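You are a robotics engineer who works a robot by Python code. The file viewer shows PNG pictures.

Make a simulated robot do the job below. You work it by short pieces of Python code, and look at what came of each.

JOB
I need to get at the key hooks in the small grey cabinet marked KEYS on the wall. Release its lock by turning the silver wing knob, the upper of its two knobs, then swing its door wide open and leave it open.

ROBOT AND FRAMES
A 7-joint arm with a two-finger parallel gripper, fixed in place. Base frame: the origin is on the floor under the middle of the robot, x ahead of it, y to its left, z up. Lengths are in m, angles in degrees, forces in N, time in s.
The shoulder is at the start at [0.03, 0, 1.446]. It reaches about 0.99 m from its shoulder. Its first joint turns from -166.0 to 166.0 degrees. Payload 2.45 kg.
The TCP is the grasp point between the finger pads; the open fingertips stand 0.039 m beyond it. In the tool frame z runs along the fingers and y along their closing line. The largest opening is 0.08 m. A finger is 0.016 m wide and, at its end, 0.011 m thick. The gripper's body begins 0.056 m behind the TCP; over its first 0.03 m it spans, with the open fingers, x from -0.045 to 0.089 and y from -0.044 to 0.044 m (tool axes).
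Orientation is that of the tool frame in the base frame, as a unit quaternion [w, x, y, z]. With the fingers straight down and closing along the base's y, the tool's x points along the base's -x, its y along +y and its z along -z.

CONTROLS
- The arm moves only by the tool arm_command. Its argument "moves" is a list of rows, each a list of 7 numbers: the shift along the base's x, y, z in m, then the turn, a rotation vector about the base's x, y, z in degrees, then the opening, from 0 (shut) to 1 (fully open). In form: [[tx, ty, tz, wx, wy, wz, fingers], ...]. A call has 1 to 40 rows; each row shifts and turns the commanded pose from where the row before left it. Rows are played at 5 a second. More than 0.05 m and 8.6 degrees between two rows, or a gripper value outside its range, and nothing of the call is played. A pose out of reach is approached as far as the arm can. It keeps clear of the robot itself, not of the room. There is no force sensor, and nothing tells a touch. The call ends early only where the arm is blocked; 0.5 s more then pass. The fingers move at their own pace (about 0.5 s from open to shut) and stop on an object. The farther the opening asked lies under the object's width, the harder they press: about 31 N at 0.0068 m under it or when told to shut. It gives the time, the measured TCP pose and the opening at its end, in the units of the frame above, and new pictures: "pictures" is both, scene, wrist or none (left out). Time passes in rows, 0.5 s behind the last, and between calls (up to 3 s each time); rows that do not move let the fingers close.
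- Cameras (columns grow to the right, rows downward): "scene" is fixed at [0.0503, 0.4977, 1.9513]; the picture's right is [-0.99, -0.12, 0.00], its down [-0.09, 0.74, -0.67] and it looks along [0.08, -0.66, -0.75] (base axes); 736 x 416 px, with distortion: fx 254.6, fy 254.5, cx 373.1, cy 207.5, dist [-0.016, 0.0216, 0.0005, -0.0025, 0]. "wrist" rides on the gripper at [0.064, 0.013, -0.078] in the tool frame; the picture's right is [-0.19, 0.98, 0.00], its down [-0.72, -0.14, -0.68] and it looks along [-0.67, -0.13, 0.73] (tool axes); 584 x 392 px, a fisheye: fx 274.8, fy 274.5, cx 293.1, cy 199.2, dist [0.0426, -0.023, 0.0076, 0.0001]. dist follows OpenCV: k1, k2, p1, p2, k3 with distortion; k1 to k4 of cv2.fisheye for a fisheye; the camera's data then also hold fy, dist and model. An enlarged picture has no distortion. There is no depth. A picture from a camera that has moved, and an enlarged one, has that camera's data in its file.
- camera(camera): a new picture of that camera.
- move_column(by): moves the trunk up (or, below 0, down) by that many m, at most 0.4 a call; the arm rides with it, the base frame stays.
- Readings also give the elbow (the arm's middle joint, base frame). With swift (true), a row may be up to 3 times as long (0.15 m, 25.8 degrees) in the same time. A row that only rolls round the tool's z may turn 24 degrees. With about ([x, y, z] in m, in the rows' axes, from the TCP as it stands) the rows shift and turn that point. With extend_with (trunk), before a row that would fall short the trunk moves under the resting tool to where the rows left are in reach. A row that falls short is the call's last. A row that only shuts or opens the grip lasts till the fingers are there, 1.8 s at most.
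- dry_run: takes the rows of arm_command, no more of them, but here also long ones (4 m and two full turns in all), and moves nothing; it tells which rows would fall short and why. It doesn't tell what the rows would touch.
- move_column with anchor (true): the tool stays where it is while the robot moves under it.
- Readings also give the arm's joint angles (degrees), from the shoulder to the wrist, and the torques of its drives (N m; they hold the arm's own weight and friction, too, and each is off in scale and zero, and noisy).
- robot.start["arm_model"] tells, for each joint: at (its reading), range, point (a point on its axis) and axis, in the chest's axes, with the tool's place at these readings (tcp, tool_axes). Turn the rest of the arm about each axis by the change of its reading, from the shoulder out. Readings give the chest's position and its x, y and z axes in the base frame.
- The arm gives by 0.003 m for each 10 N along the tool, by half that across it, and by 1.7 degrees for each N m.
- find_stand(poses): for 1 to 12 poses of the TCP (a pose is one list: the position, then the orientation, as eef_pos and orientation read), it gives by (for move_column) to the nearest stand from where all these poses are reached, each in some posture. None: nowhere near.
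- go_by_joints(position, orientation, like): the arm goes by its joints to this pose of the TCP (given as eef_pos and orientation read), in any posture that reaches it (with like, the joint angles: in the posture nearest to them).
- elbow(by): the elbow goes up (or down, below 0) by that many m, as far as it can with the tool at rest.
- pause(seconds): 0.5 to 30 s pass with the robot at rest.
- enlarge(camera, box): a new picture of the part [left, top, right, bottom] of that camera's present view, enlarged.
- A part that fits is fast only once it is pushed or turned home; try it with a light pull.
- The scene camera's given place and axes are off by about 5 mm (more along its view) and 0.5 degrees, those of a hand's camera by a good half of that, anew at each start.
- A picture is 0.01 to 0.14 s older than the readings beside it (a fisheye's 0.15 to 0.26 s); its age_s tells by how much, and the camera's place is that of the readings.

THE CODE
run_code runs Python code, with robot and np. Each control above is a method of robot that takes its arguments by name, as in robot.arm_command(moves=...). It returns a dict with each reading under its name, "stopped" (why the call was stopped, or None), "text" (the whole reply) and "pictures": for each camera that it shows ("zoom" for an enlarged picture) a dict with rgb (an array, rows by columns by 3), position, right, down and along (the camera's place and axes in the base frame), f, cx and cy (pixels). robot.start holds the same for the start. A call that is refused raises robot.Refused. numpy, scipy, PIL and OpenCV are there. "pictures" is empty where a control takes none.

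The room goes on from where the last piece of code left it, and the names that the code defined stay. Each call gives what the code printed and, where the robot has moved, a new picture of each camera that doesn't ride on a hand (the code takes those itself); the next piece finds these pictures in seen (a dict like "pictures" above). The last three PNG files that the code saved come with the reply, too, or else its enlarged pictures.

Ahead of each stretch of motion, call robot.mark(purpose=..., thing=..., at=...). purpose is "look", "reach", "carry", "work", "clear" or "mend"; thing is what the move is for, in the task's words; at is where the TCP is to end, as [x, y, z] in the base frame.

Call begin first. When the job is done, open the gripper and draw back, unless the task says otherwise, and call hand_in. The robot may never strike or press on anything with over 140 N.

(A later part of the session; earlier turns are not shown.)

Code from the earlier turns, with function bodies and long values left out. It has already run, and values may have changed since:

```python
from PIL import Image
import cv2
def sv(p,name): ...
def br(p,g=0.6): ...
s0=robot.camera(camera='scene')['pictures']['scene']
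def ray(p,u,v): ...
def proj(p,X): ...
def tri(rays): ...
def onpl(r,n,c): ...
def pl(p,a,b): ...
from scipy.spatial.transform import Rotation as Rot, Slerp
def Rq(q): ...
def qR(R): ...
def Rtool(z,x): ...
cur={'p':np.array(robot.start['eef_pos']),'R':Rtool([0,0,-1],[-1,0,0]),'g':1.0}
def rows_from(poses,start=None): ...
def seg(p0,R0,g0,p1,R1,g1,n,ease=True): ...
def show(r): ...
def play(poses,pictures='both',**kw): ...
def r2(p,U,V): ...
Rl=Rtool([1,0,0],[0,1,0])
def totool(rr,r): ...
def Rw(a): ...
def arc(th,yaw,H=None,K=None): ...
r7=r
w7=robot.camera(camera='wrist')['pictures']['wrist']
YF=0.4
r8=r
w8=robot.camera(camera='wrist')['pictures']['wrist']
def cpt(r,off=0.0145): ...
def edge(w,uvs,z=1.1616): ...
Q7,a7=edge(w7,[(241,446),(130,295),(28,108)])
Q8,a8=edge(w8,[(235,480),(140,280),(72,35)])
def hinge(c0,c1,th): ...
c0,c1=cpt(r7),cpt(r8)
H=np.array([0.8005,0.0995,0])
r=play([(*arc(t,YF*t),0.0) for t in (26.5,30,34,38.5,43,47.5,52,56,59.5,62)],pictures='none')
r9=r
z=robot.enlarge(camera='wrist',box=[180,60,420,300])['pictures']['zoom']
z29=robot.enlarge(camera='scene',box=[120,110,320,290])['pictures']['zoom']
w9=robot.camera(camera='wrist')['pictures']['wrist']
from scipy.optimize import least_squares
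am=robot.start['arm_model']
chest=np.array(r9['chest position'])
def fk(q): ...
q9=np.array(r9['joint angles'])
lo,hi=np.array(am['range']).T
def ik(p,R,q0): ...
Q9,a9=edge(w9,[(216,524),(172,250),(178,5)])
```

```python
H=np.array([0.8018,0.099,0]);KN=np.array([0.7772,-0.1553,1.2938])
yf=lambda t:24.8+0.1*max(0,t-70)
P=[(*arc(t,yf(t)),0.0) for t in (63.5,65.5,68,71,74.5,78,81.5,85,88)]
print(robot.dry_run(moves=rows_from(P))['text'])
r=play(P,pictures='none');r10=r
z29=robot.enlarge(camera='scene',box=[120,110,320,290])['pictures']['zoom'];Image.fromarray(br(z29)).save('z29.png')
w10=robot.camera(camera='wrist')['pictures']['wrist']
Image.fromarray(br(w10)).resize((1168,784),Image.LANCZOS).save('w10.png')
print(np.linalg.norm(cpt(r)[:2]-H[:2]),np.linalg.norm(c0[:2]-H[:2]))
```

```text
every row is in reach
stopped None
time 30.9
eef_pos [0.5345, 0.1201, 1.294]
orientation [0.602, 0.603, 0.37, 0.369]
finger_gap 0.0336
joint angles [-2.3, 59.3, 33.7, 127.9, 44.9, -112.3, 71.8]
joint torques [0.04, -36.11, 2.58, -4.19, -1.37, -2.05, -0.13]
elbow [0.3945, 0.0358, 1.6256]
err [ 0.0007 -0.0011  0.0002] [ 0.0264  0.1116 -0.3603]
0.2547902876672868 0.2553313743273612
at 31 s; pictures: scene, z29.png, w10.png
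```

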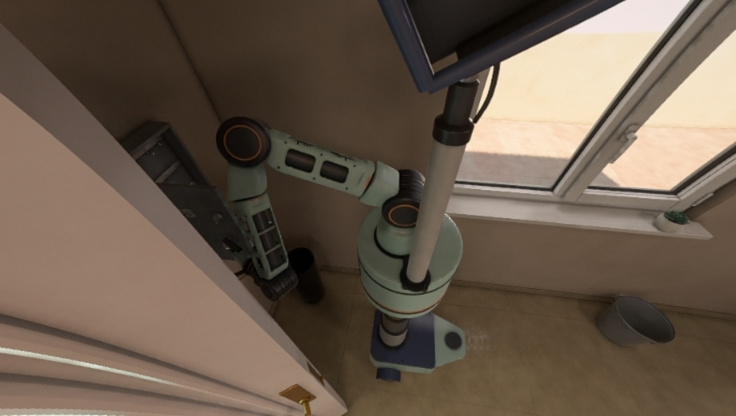

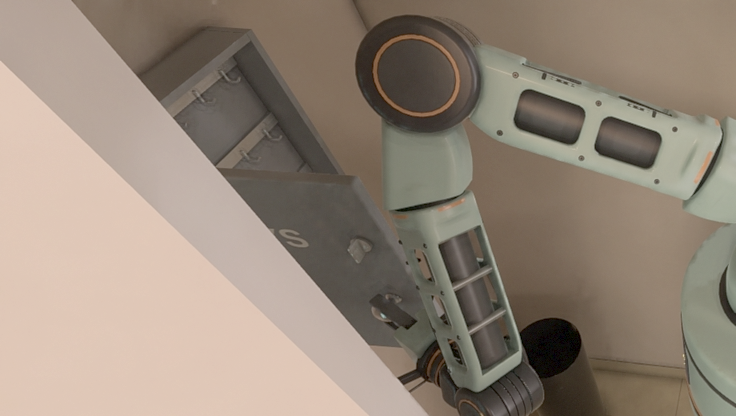

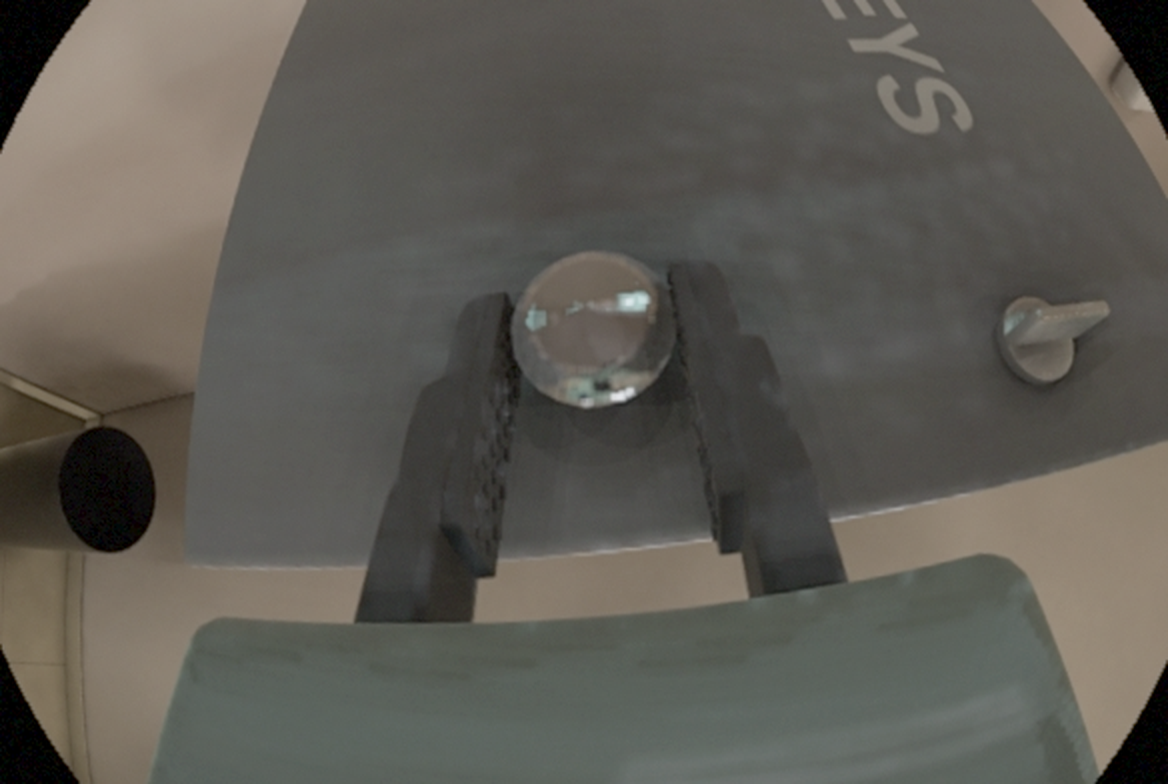

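```python
yf2=lambda t:26.6+0.4*(t-88)
for ts in [(90,91.5),(93.5,96),(98,100)]:
    r=play([(*arc(t,yf2(t)),0.0) for t in ts],pictures='none')
    e=np.array(r['eef_pos'])-cur['p'];th=np.radians(ts[-1]);tan=np.array([-np.cos(th),np.sin(th),0])
    print('lag',-e@tan);TH=ts[-1]
    if -e@tan>0.003 or r['finger_gap']<0.033: break
r11=r
z29=robot.enlarge(camera='scene',box=[120,110,340,330])['pictures']['zoom'];Image.fromarray(br(z29)).save('z29.png')
w11=robot.camera(camera='wrist')['pictures']['wrist']
Image.fromarray(br(w11)).resize((1168,784),Image.LANCZOS).save('w11.png')
```

```text
stopped None
time 32.0
eef_pos [0.5358, 0.1345, 1.2942]
orientation [0.607, 0.607, 0.363, 0.362]
finger_gap 0.0336
joint angles [-6.7, 58.7, 31.5, 125.5, 49.6, -110.7, 73.1]
joint torques [-0.08, -35.39, 1.87, -4.41, -1.31, -1.78, -0.08]
elbow [0.3852, 0.061, 1.6294]
err [ 0.0004 -0.0026  0.0004] [-0.0417  0.0695 -0.3088]
lag 0.0025451015033541528
stopped None
time 32.9
eef_pos [0.5391, 0.1558, 1.2941]
orientation [0.612, 0.614, 0.353, 0.352]
finger_gap 0.0336
joint angles [-11.4, 58.2, 29.8, 121.9, 54.8, -108.9, 73.1]
joint torques [0.18, -36.56, 2.22, -5.05, -1.36, -1.73, -0.18]
elbow [0.3797, 0.0902, 1.6316]
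err [ 0.0002 -0.0015  0.0003] [ 0.0996  0.1514 -0.3987]
lag 0.001422190440604241
stopped None
time 33.8
eef_pos [0.5457, 0.1754, 1.2938]
orientation [0.617, 0.619, 0.345, 0.344]
finger_gap 0.0336
joint angles [-15.4, 57.9, 27.8, 118.7, 58.8, -107.0, 72.8]
joint torques [0.02, -36.29, 1.51, -5.58, -1.11, -1.59, -0.14]
elbow [0.3755, 0.1117, 1.6327]
err [0.0024 0.0005 0.    ] [ 0.1016  0.1499 -0.3256]
lag -0.0008773006567364128
at 34 s; pictures: scene, z29.png, w11.png
```

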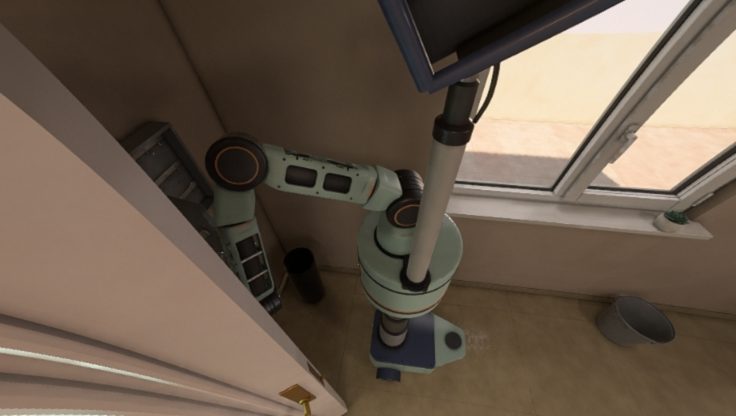

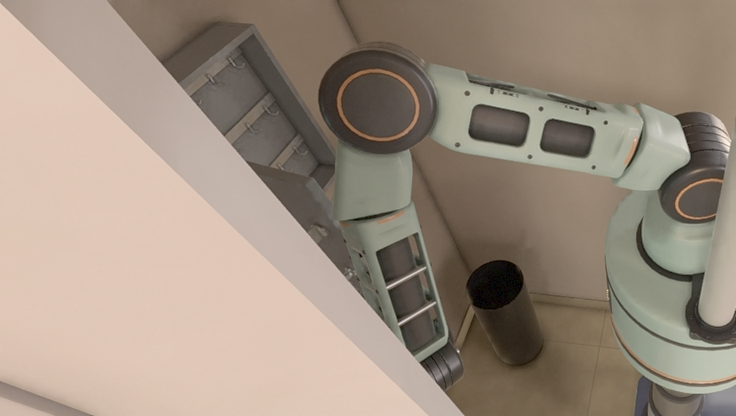

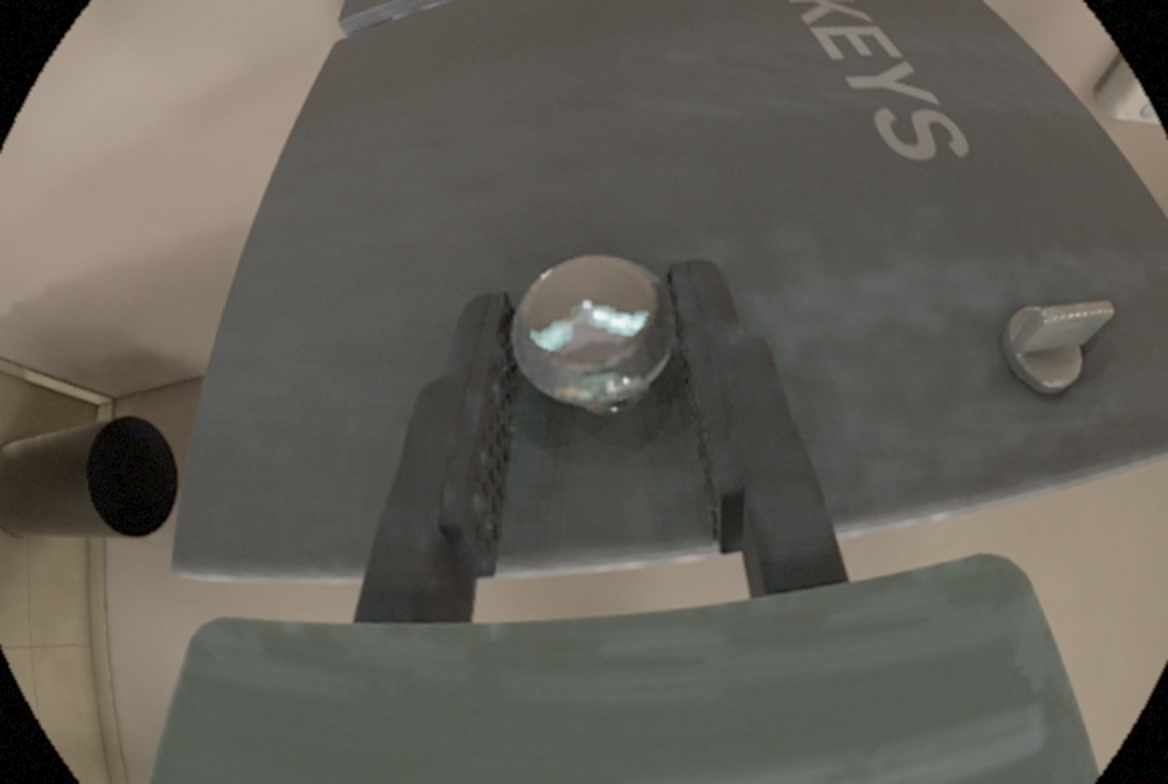

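```python
Q11,a11=edge(w11,[(173,571),(232,280),(337,42)]);print(Q11,a11)
p0=cur['p'].copy();y0=yf2(TH)
def Rr(yaw,pitch): return Rot.from_rotvec([0,0,-yaw],degrees=True)*Rot.from_rotvec([0,pitch,0],degrees=True)*Rl
ret=[(p0,Rr(y0,0),0.62),(p0,Rr(y0,0),0.7)]
for d,dy,pit,g in [(0.008,0,0,0.76),(0.022,2,0,0.82),(0.040,5,2,0.88),(0.060,8,7,0.94),(0.080,11,13,1),(0.098,14,19,1),(0.112,16,24,1),(0.12,17,27,1)]:
    ret.append((p0+d*np.array([-0.94,0.34,0]),Rr(y0-dy,pit),g))
A=np.array([0.23,0.365]);B=np.array([0.87,0.72]);E0=np.array([0.802,0.099]);E1=np.array([0.508,0.151])
def dseg(p,a,b):
    t=np.clip((p[:2]-a)@(b-a)/((b-a)@(b-a)),0,1);return np.linalg.norm(p[:2]-a-t*(b-a))
q=np.array(r11['joint angles'])
for p,R,g in ret:
    q,e=ik(p,R,q);pts=fk(q)[2]
    tip=min(dseg(p+R.apply([-0.007,s*0.04,0.02+0.019*g]),E0,E1) for s in (-1,1))
    print(q.round(0),pts[3].round(2),pts[5].round(2),'room',round(dseg(pts[5],A,B),3),round(dseg(pts[3],A,B),3),'tip',round(tip,3),round(e,2))
print(robot.dry_run(moves=rows_from(ret))['text'])
```

```text
[[0.5088 0.1541 1.1616]
 [0.6125 0.1374 1.1616]
 [0.7883 0.105  1.1616]] 99.96255817221427
[ -16.   58.   28.  118.   58. -107.   73.] [0.37 0.11 1.63] [0.37 0.28 1.29] room 0.141 0.288 tip 0.012 0.0
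[ -16.   58.   28.  118.   58. -107.   73.] [0.37 0.11 1.63] [0.37 0.28 1.29] room 0.141 0.288 tip 0.011 0.0
[ -16.   58.   28.  119.   59. -108.   73.] [0.37 0.12 1.63] [0.36 0.28 1.29] room 0.135 0.286 tip 0.012 0.0
[ -17.   58.   28.  121.   59. -109.   75.] [0.37 0.12 1.63] [0.35 0.28 1.29] room 0.128 0.281 tip 0.015 0.0
[ -17.   57.   30.  125.   58. -108.   76.] [0.37 0.12 1.64] [0.32 0.28 1.3 ] room 0.121 0.279 tip 0.019 0.0
[ -16.   55.   32.  129.   58. -105.   76.] [0.36 0.12 1.65] [0.3  0.28 1.32] room 0.113 0.281 tip 0.023 0.0
[ -14.   52.   36.  133.   59. -100.   75.] [0.35 0.11 1.67] [0.28 0.27 1.34] room 0.107 0.286 tip 0.028 0.0
[-12.  50.  39. 136.  59. -95.  73.] [0.34 0.09 1.69] [0.27 0.27 1.36] room 0.106 0.293 tip 0.037 0.0
[-11.  48.  42. 138.  61. -90.  72.] [0.34 0.08 1.7 ] [0.26 0.26 1.38] room 0.107 0.3 tip 0.047 0.0
[-10.  46.  44. 139.  62. -87.  71.] [0.33 0.08 1.71] [0.25 0.26 1.39] room 0.107 0.305 tip 0.053 0.0
every row is in reach
at 34 s; pictures: scene
```

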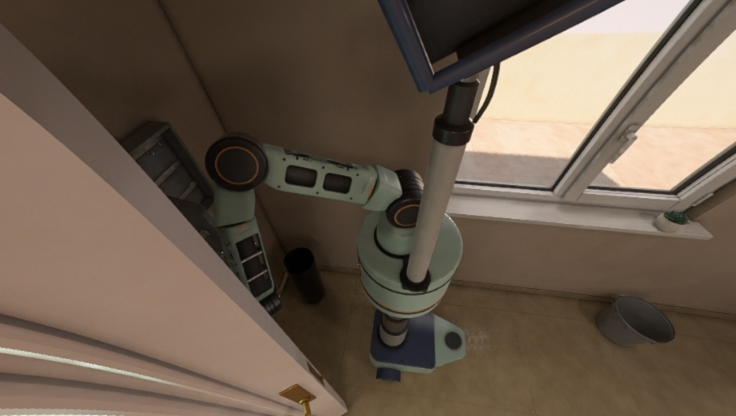

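```python
ret=[(p0,Rr(y0,0),0.62),(p0,Rr(y0,0),0.7)]
for dx,dyy,dy,pit,g in [(0.008,0.003,0,0,0.76),(0.021,0.008,3,0,0.82),(0.038,0.014,7,3,0.88),(0.057,0.020,11,9,0.94),(0.076,0.025,15,16,1),(0.095,0.029,19,23,1),(0.112,0.031,22,30,1),(0.126,0.032,24,37,1),(0.133,0.032,25,41,1)]:
    ret.append((p0+np.array([-dx,dyy,0]),Rr(y0-dy,pit),g))
q=np.array(r11['joint angles']);ok=True
for p,R,g in ret:
    q,e=ik(p,R,q);pts=fk(q)[2]
    tip=min(dseg(p+R.apply([-0.007,s*0.04,0.02+0.019*g]),E0,E1) for s in (-1,1))
    print(q.round(0),pts[3].round(2),pts[5].round(2),'room',round(dseg(pts[5],A,B),3),'tip',round(tip,3),round(e,2))
    ok&=(tip>0.01) and dseg(pts[5],A,B)>0.11 and e<0.5
t=robot.dry_run(moves=rows_from(ret))['text'];print(t,ok)
if ok and t.startswith('every row'):
    robot.mark(purpose='clear',thing='cabinet door',at=list(ret[-1][0]))
    r=play(ret,pictures='none');r12=r
    z30=robot.enlarge(camera='scene',box=[110,110,340,330])['pictures']['zoom'];Image.fromarray(br(z30)).save('z30.png')
    w12=robot.camera(camera='wrist')['pictures']['wrist']
    Image.fromarray(br(w12)).resize((1168,784),Image.LANCZOS).save('w12.png')
```

```text
[ -16.   58.   28.  118.   58. -107.   73.] [0.37 0.11 1.63] [0.37 0.28 1.29] room 0.141 tip 0.012 0.0
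[ -16.   58.   28.  118.   58. -107.   73.] [0.37 0.11 1.63] [0.37 0.28 1.29] room 0.141 tip 0.011 0.0
[ -16.   58.   28.  119.   59. -108.   73.] [0.37 0.12 1.63] [0.36 0.28 1.29] room 0.135 tip 0.012 0.0
[ -17.   58.   28.  122.   58. -109.   75.] [0.37 0.12 1.63] [0.34 0.28 1.29] room 0.129 tip 0.016 0.0
[ -16.   56.   30.  126.   56. -107.   76.] [0.36 0.12 1.64] [0.32 0.27 1.3 ] room 0.124 tip 0.02 0.0
[ -15.   53.   33.  131.   56. -102.   75.] [0.36 0.11 1.66] [0.3  0.26 1.33] room 0.12 tip 0.025 0.0
[-13.  50.  36. 135.  55. -96.  74.] [0.35 0.09 1.68] [0.28 0.26 1.35] room 0.12 tip 0.029 0.0
[-10.  47.  40. 139.  55. -88.  72.] [0.34 0.08 1.7 ] [0.27 0.24 1.37] room 0.126 tip 0.037 0.0
[ -7.  43.  43. 142.  57. -81.  69.] [0.32 0.06 1.72] [0.26 0.23 1.4 ] room 0.133 tip 0.046 0.0
[ -3.  40.  47. 143.  59. -72.  65.] [0.31 0.04 1.74] [0.26 0.23 1.42] room 0.14 tip 0.056 0.0
[ -1.  38.  49. 143.  61. -67.  63.] [0.3  0.03 1.75] [0.26 0.22 1.43] room 0.144 tip 0.061 0.0
every row is in reach True
stopped None
time 37.1
eef_pos [0.4088, 0.2072, 1.2942]
orientation [0.308, 0.678, 0.608, 0.276]
finger_gap 0.0799
joint angles [-11.8, 32.0, 36.1, 143.8, 61.6, -58.9, 67.8]
joint torques [0.72, -23.31, 0.68, -4.83, -0.3, -0.82, -0.16]
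elbow [0.2608, 0.0734, 1.7743]
err [-0.0015  0.0003  0.0004] [0.0012 0.1523 0.1616]
at 37 s; pictures: scene, z30.png, w12.png
```

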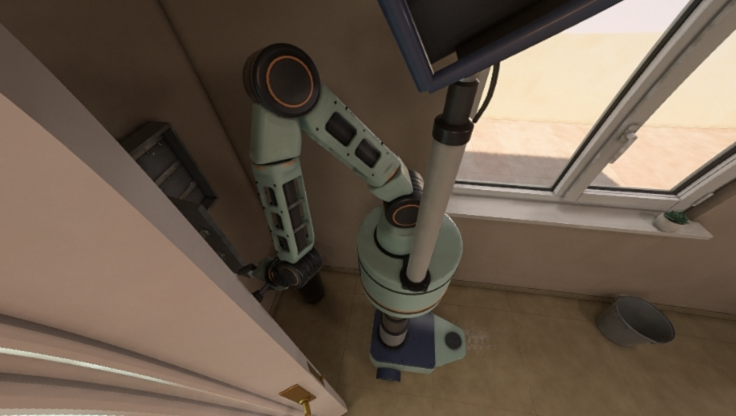

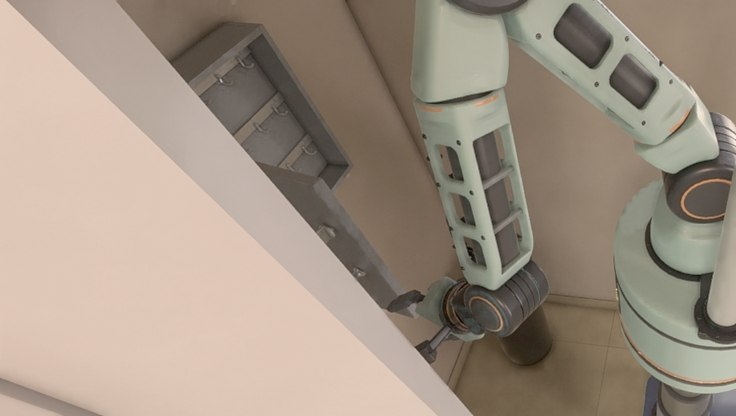

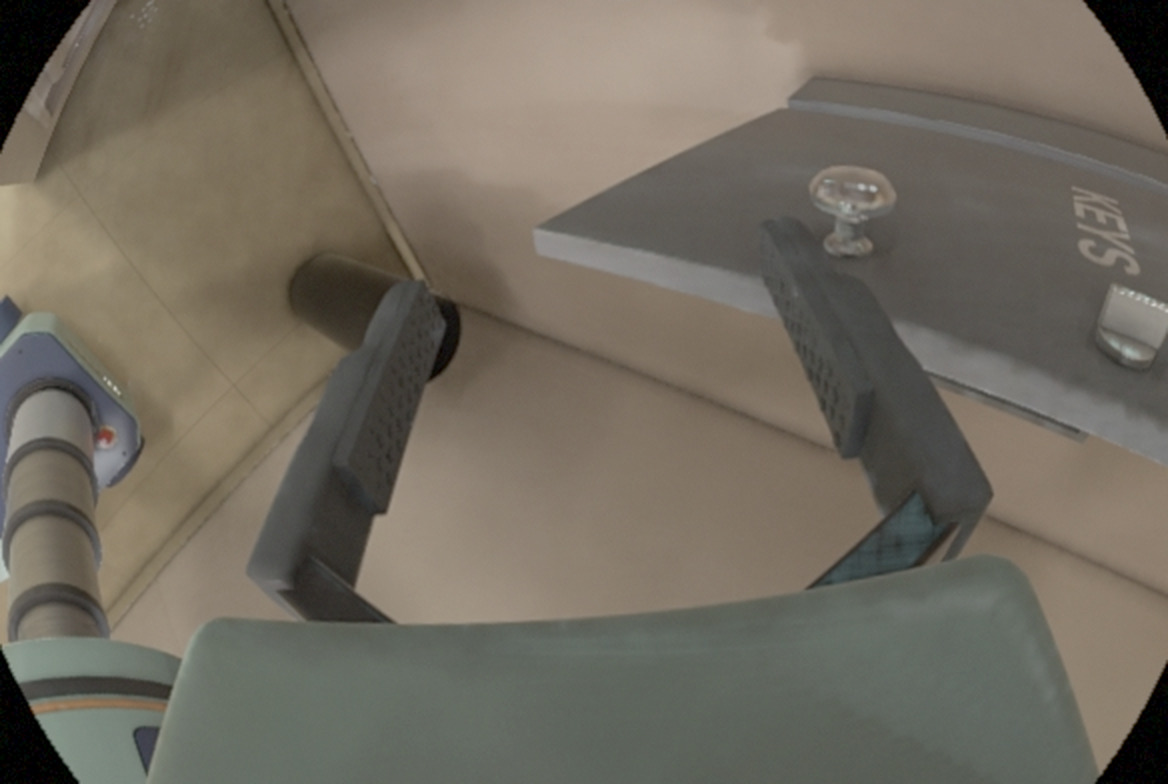

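```python
print(edge(w12,[(535,230),(660,163),(782,109)]))
robot.pause(seconds=2)
w13=robot.camera(camera='wrist')['pictures']['wrist']
Image.fromarray(br(w13)).resize((1168,784),Image.LANCZOS).save('w13.png')
a=cv2.cvtColor(w12['rgb'],cv2.COLOR_RGB2GRAY)[70:135,255:470].astype(np.float32);b=cv2.cvtColor(w13['rgb'],cv2.COLOR_RGB2GRAY)[70:135,255:470].astype(np.float32)
print('shift',cv2.phaseCorrelate(a,b))
s1=robot.camera(camera='scene')['pictures']['scene']
a=cv2.cvtColor(s0['rgb'],cv2.COLOR_RGB2GRAY)[330:416,230:360].astype(np.float32);b=cv2.cvtColor(s1['rgb'],cv2.COLOR_RGB2GRAY)[330:416,230:360].astype(np.float32)
print('room door shift',cv2.phaseCorrelate(a,b))
```

```text
(array([[0.5037, 0.1526, 1.1616],
       [0.6063, 0.1361, 1.1616],
       [0.7817, 0.1045, 1.1616]]), np.float64(99.83209318321356))
shift ((0.7161669053172375, 0.2518232627905661), 0.6702281462312235)
room door shift ((0.5113211891779486, 0.012771806054104218), 0.991562276612584)
at 39 s; pictures: scene, w13.png
```

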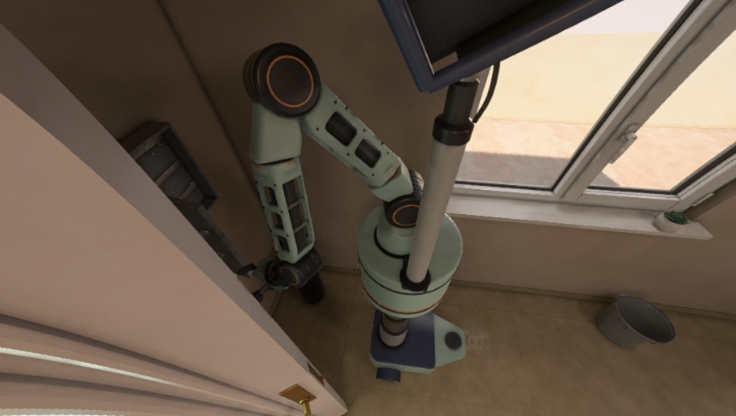

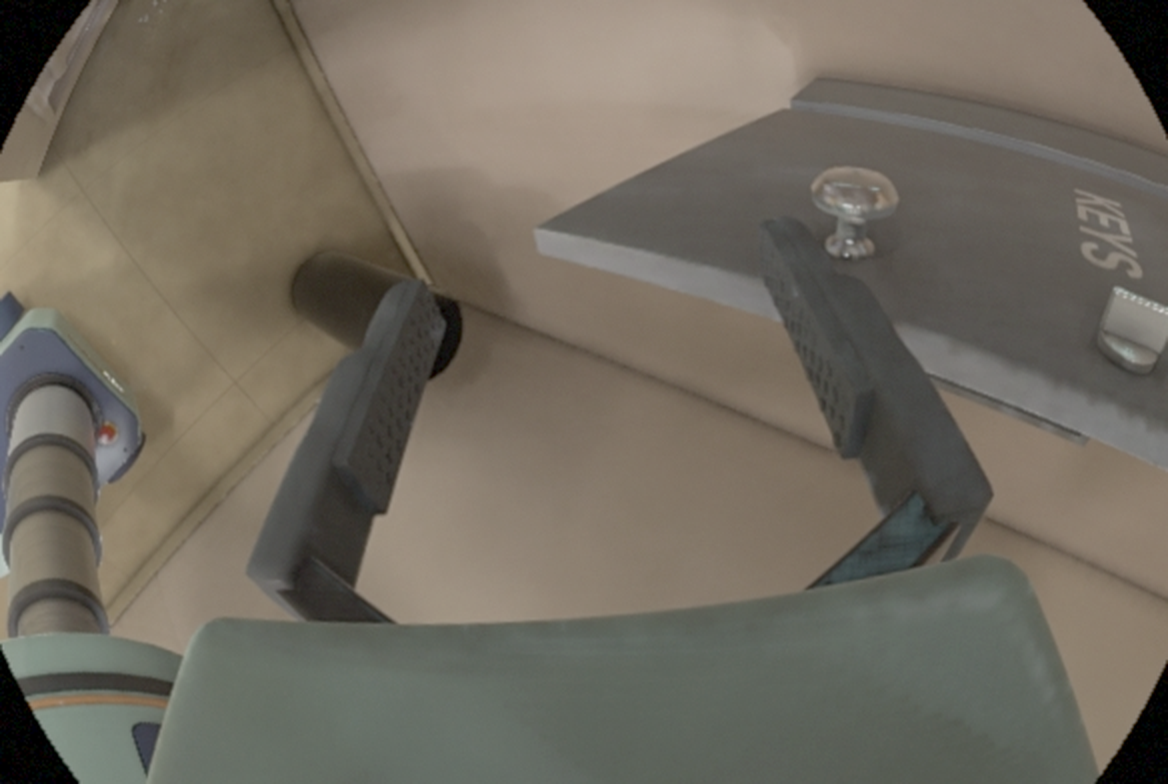

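Request:
hand_in()

```text
Handed in.
```

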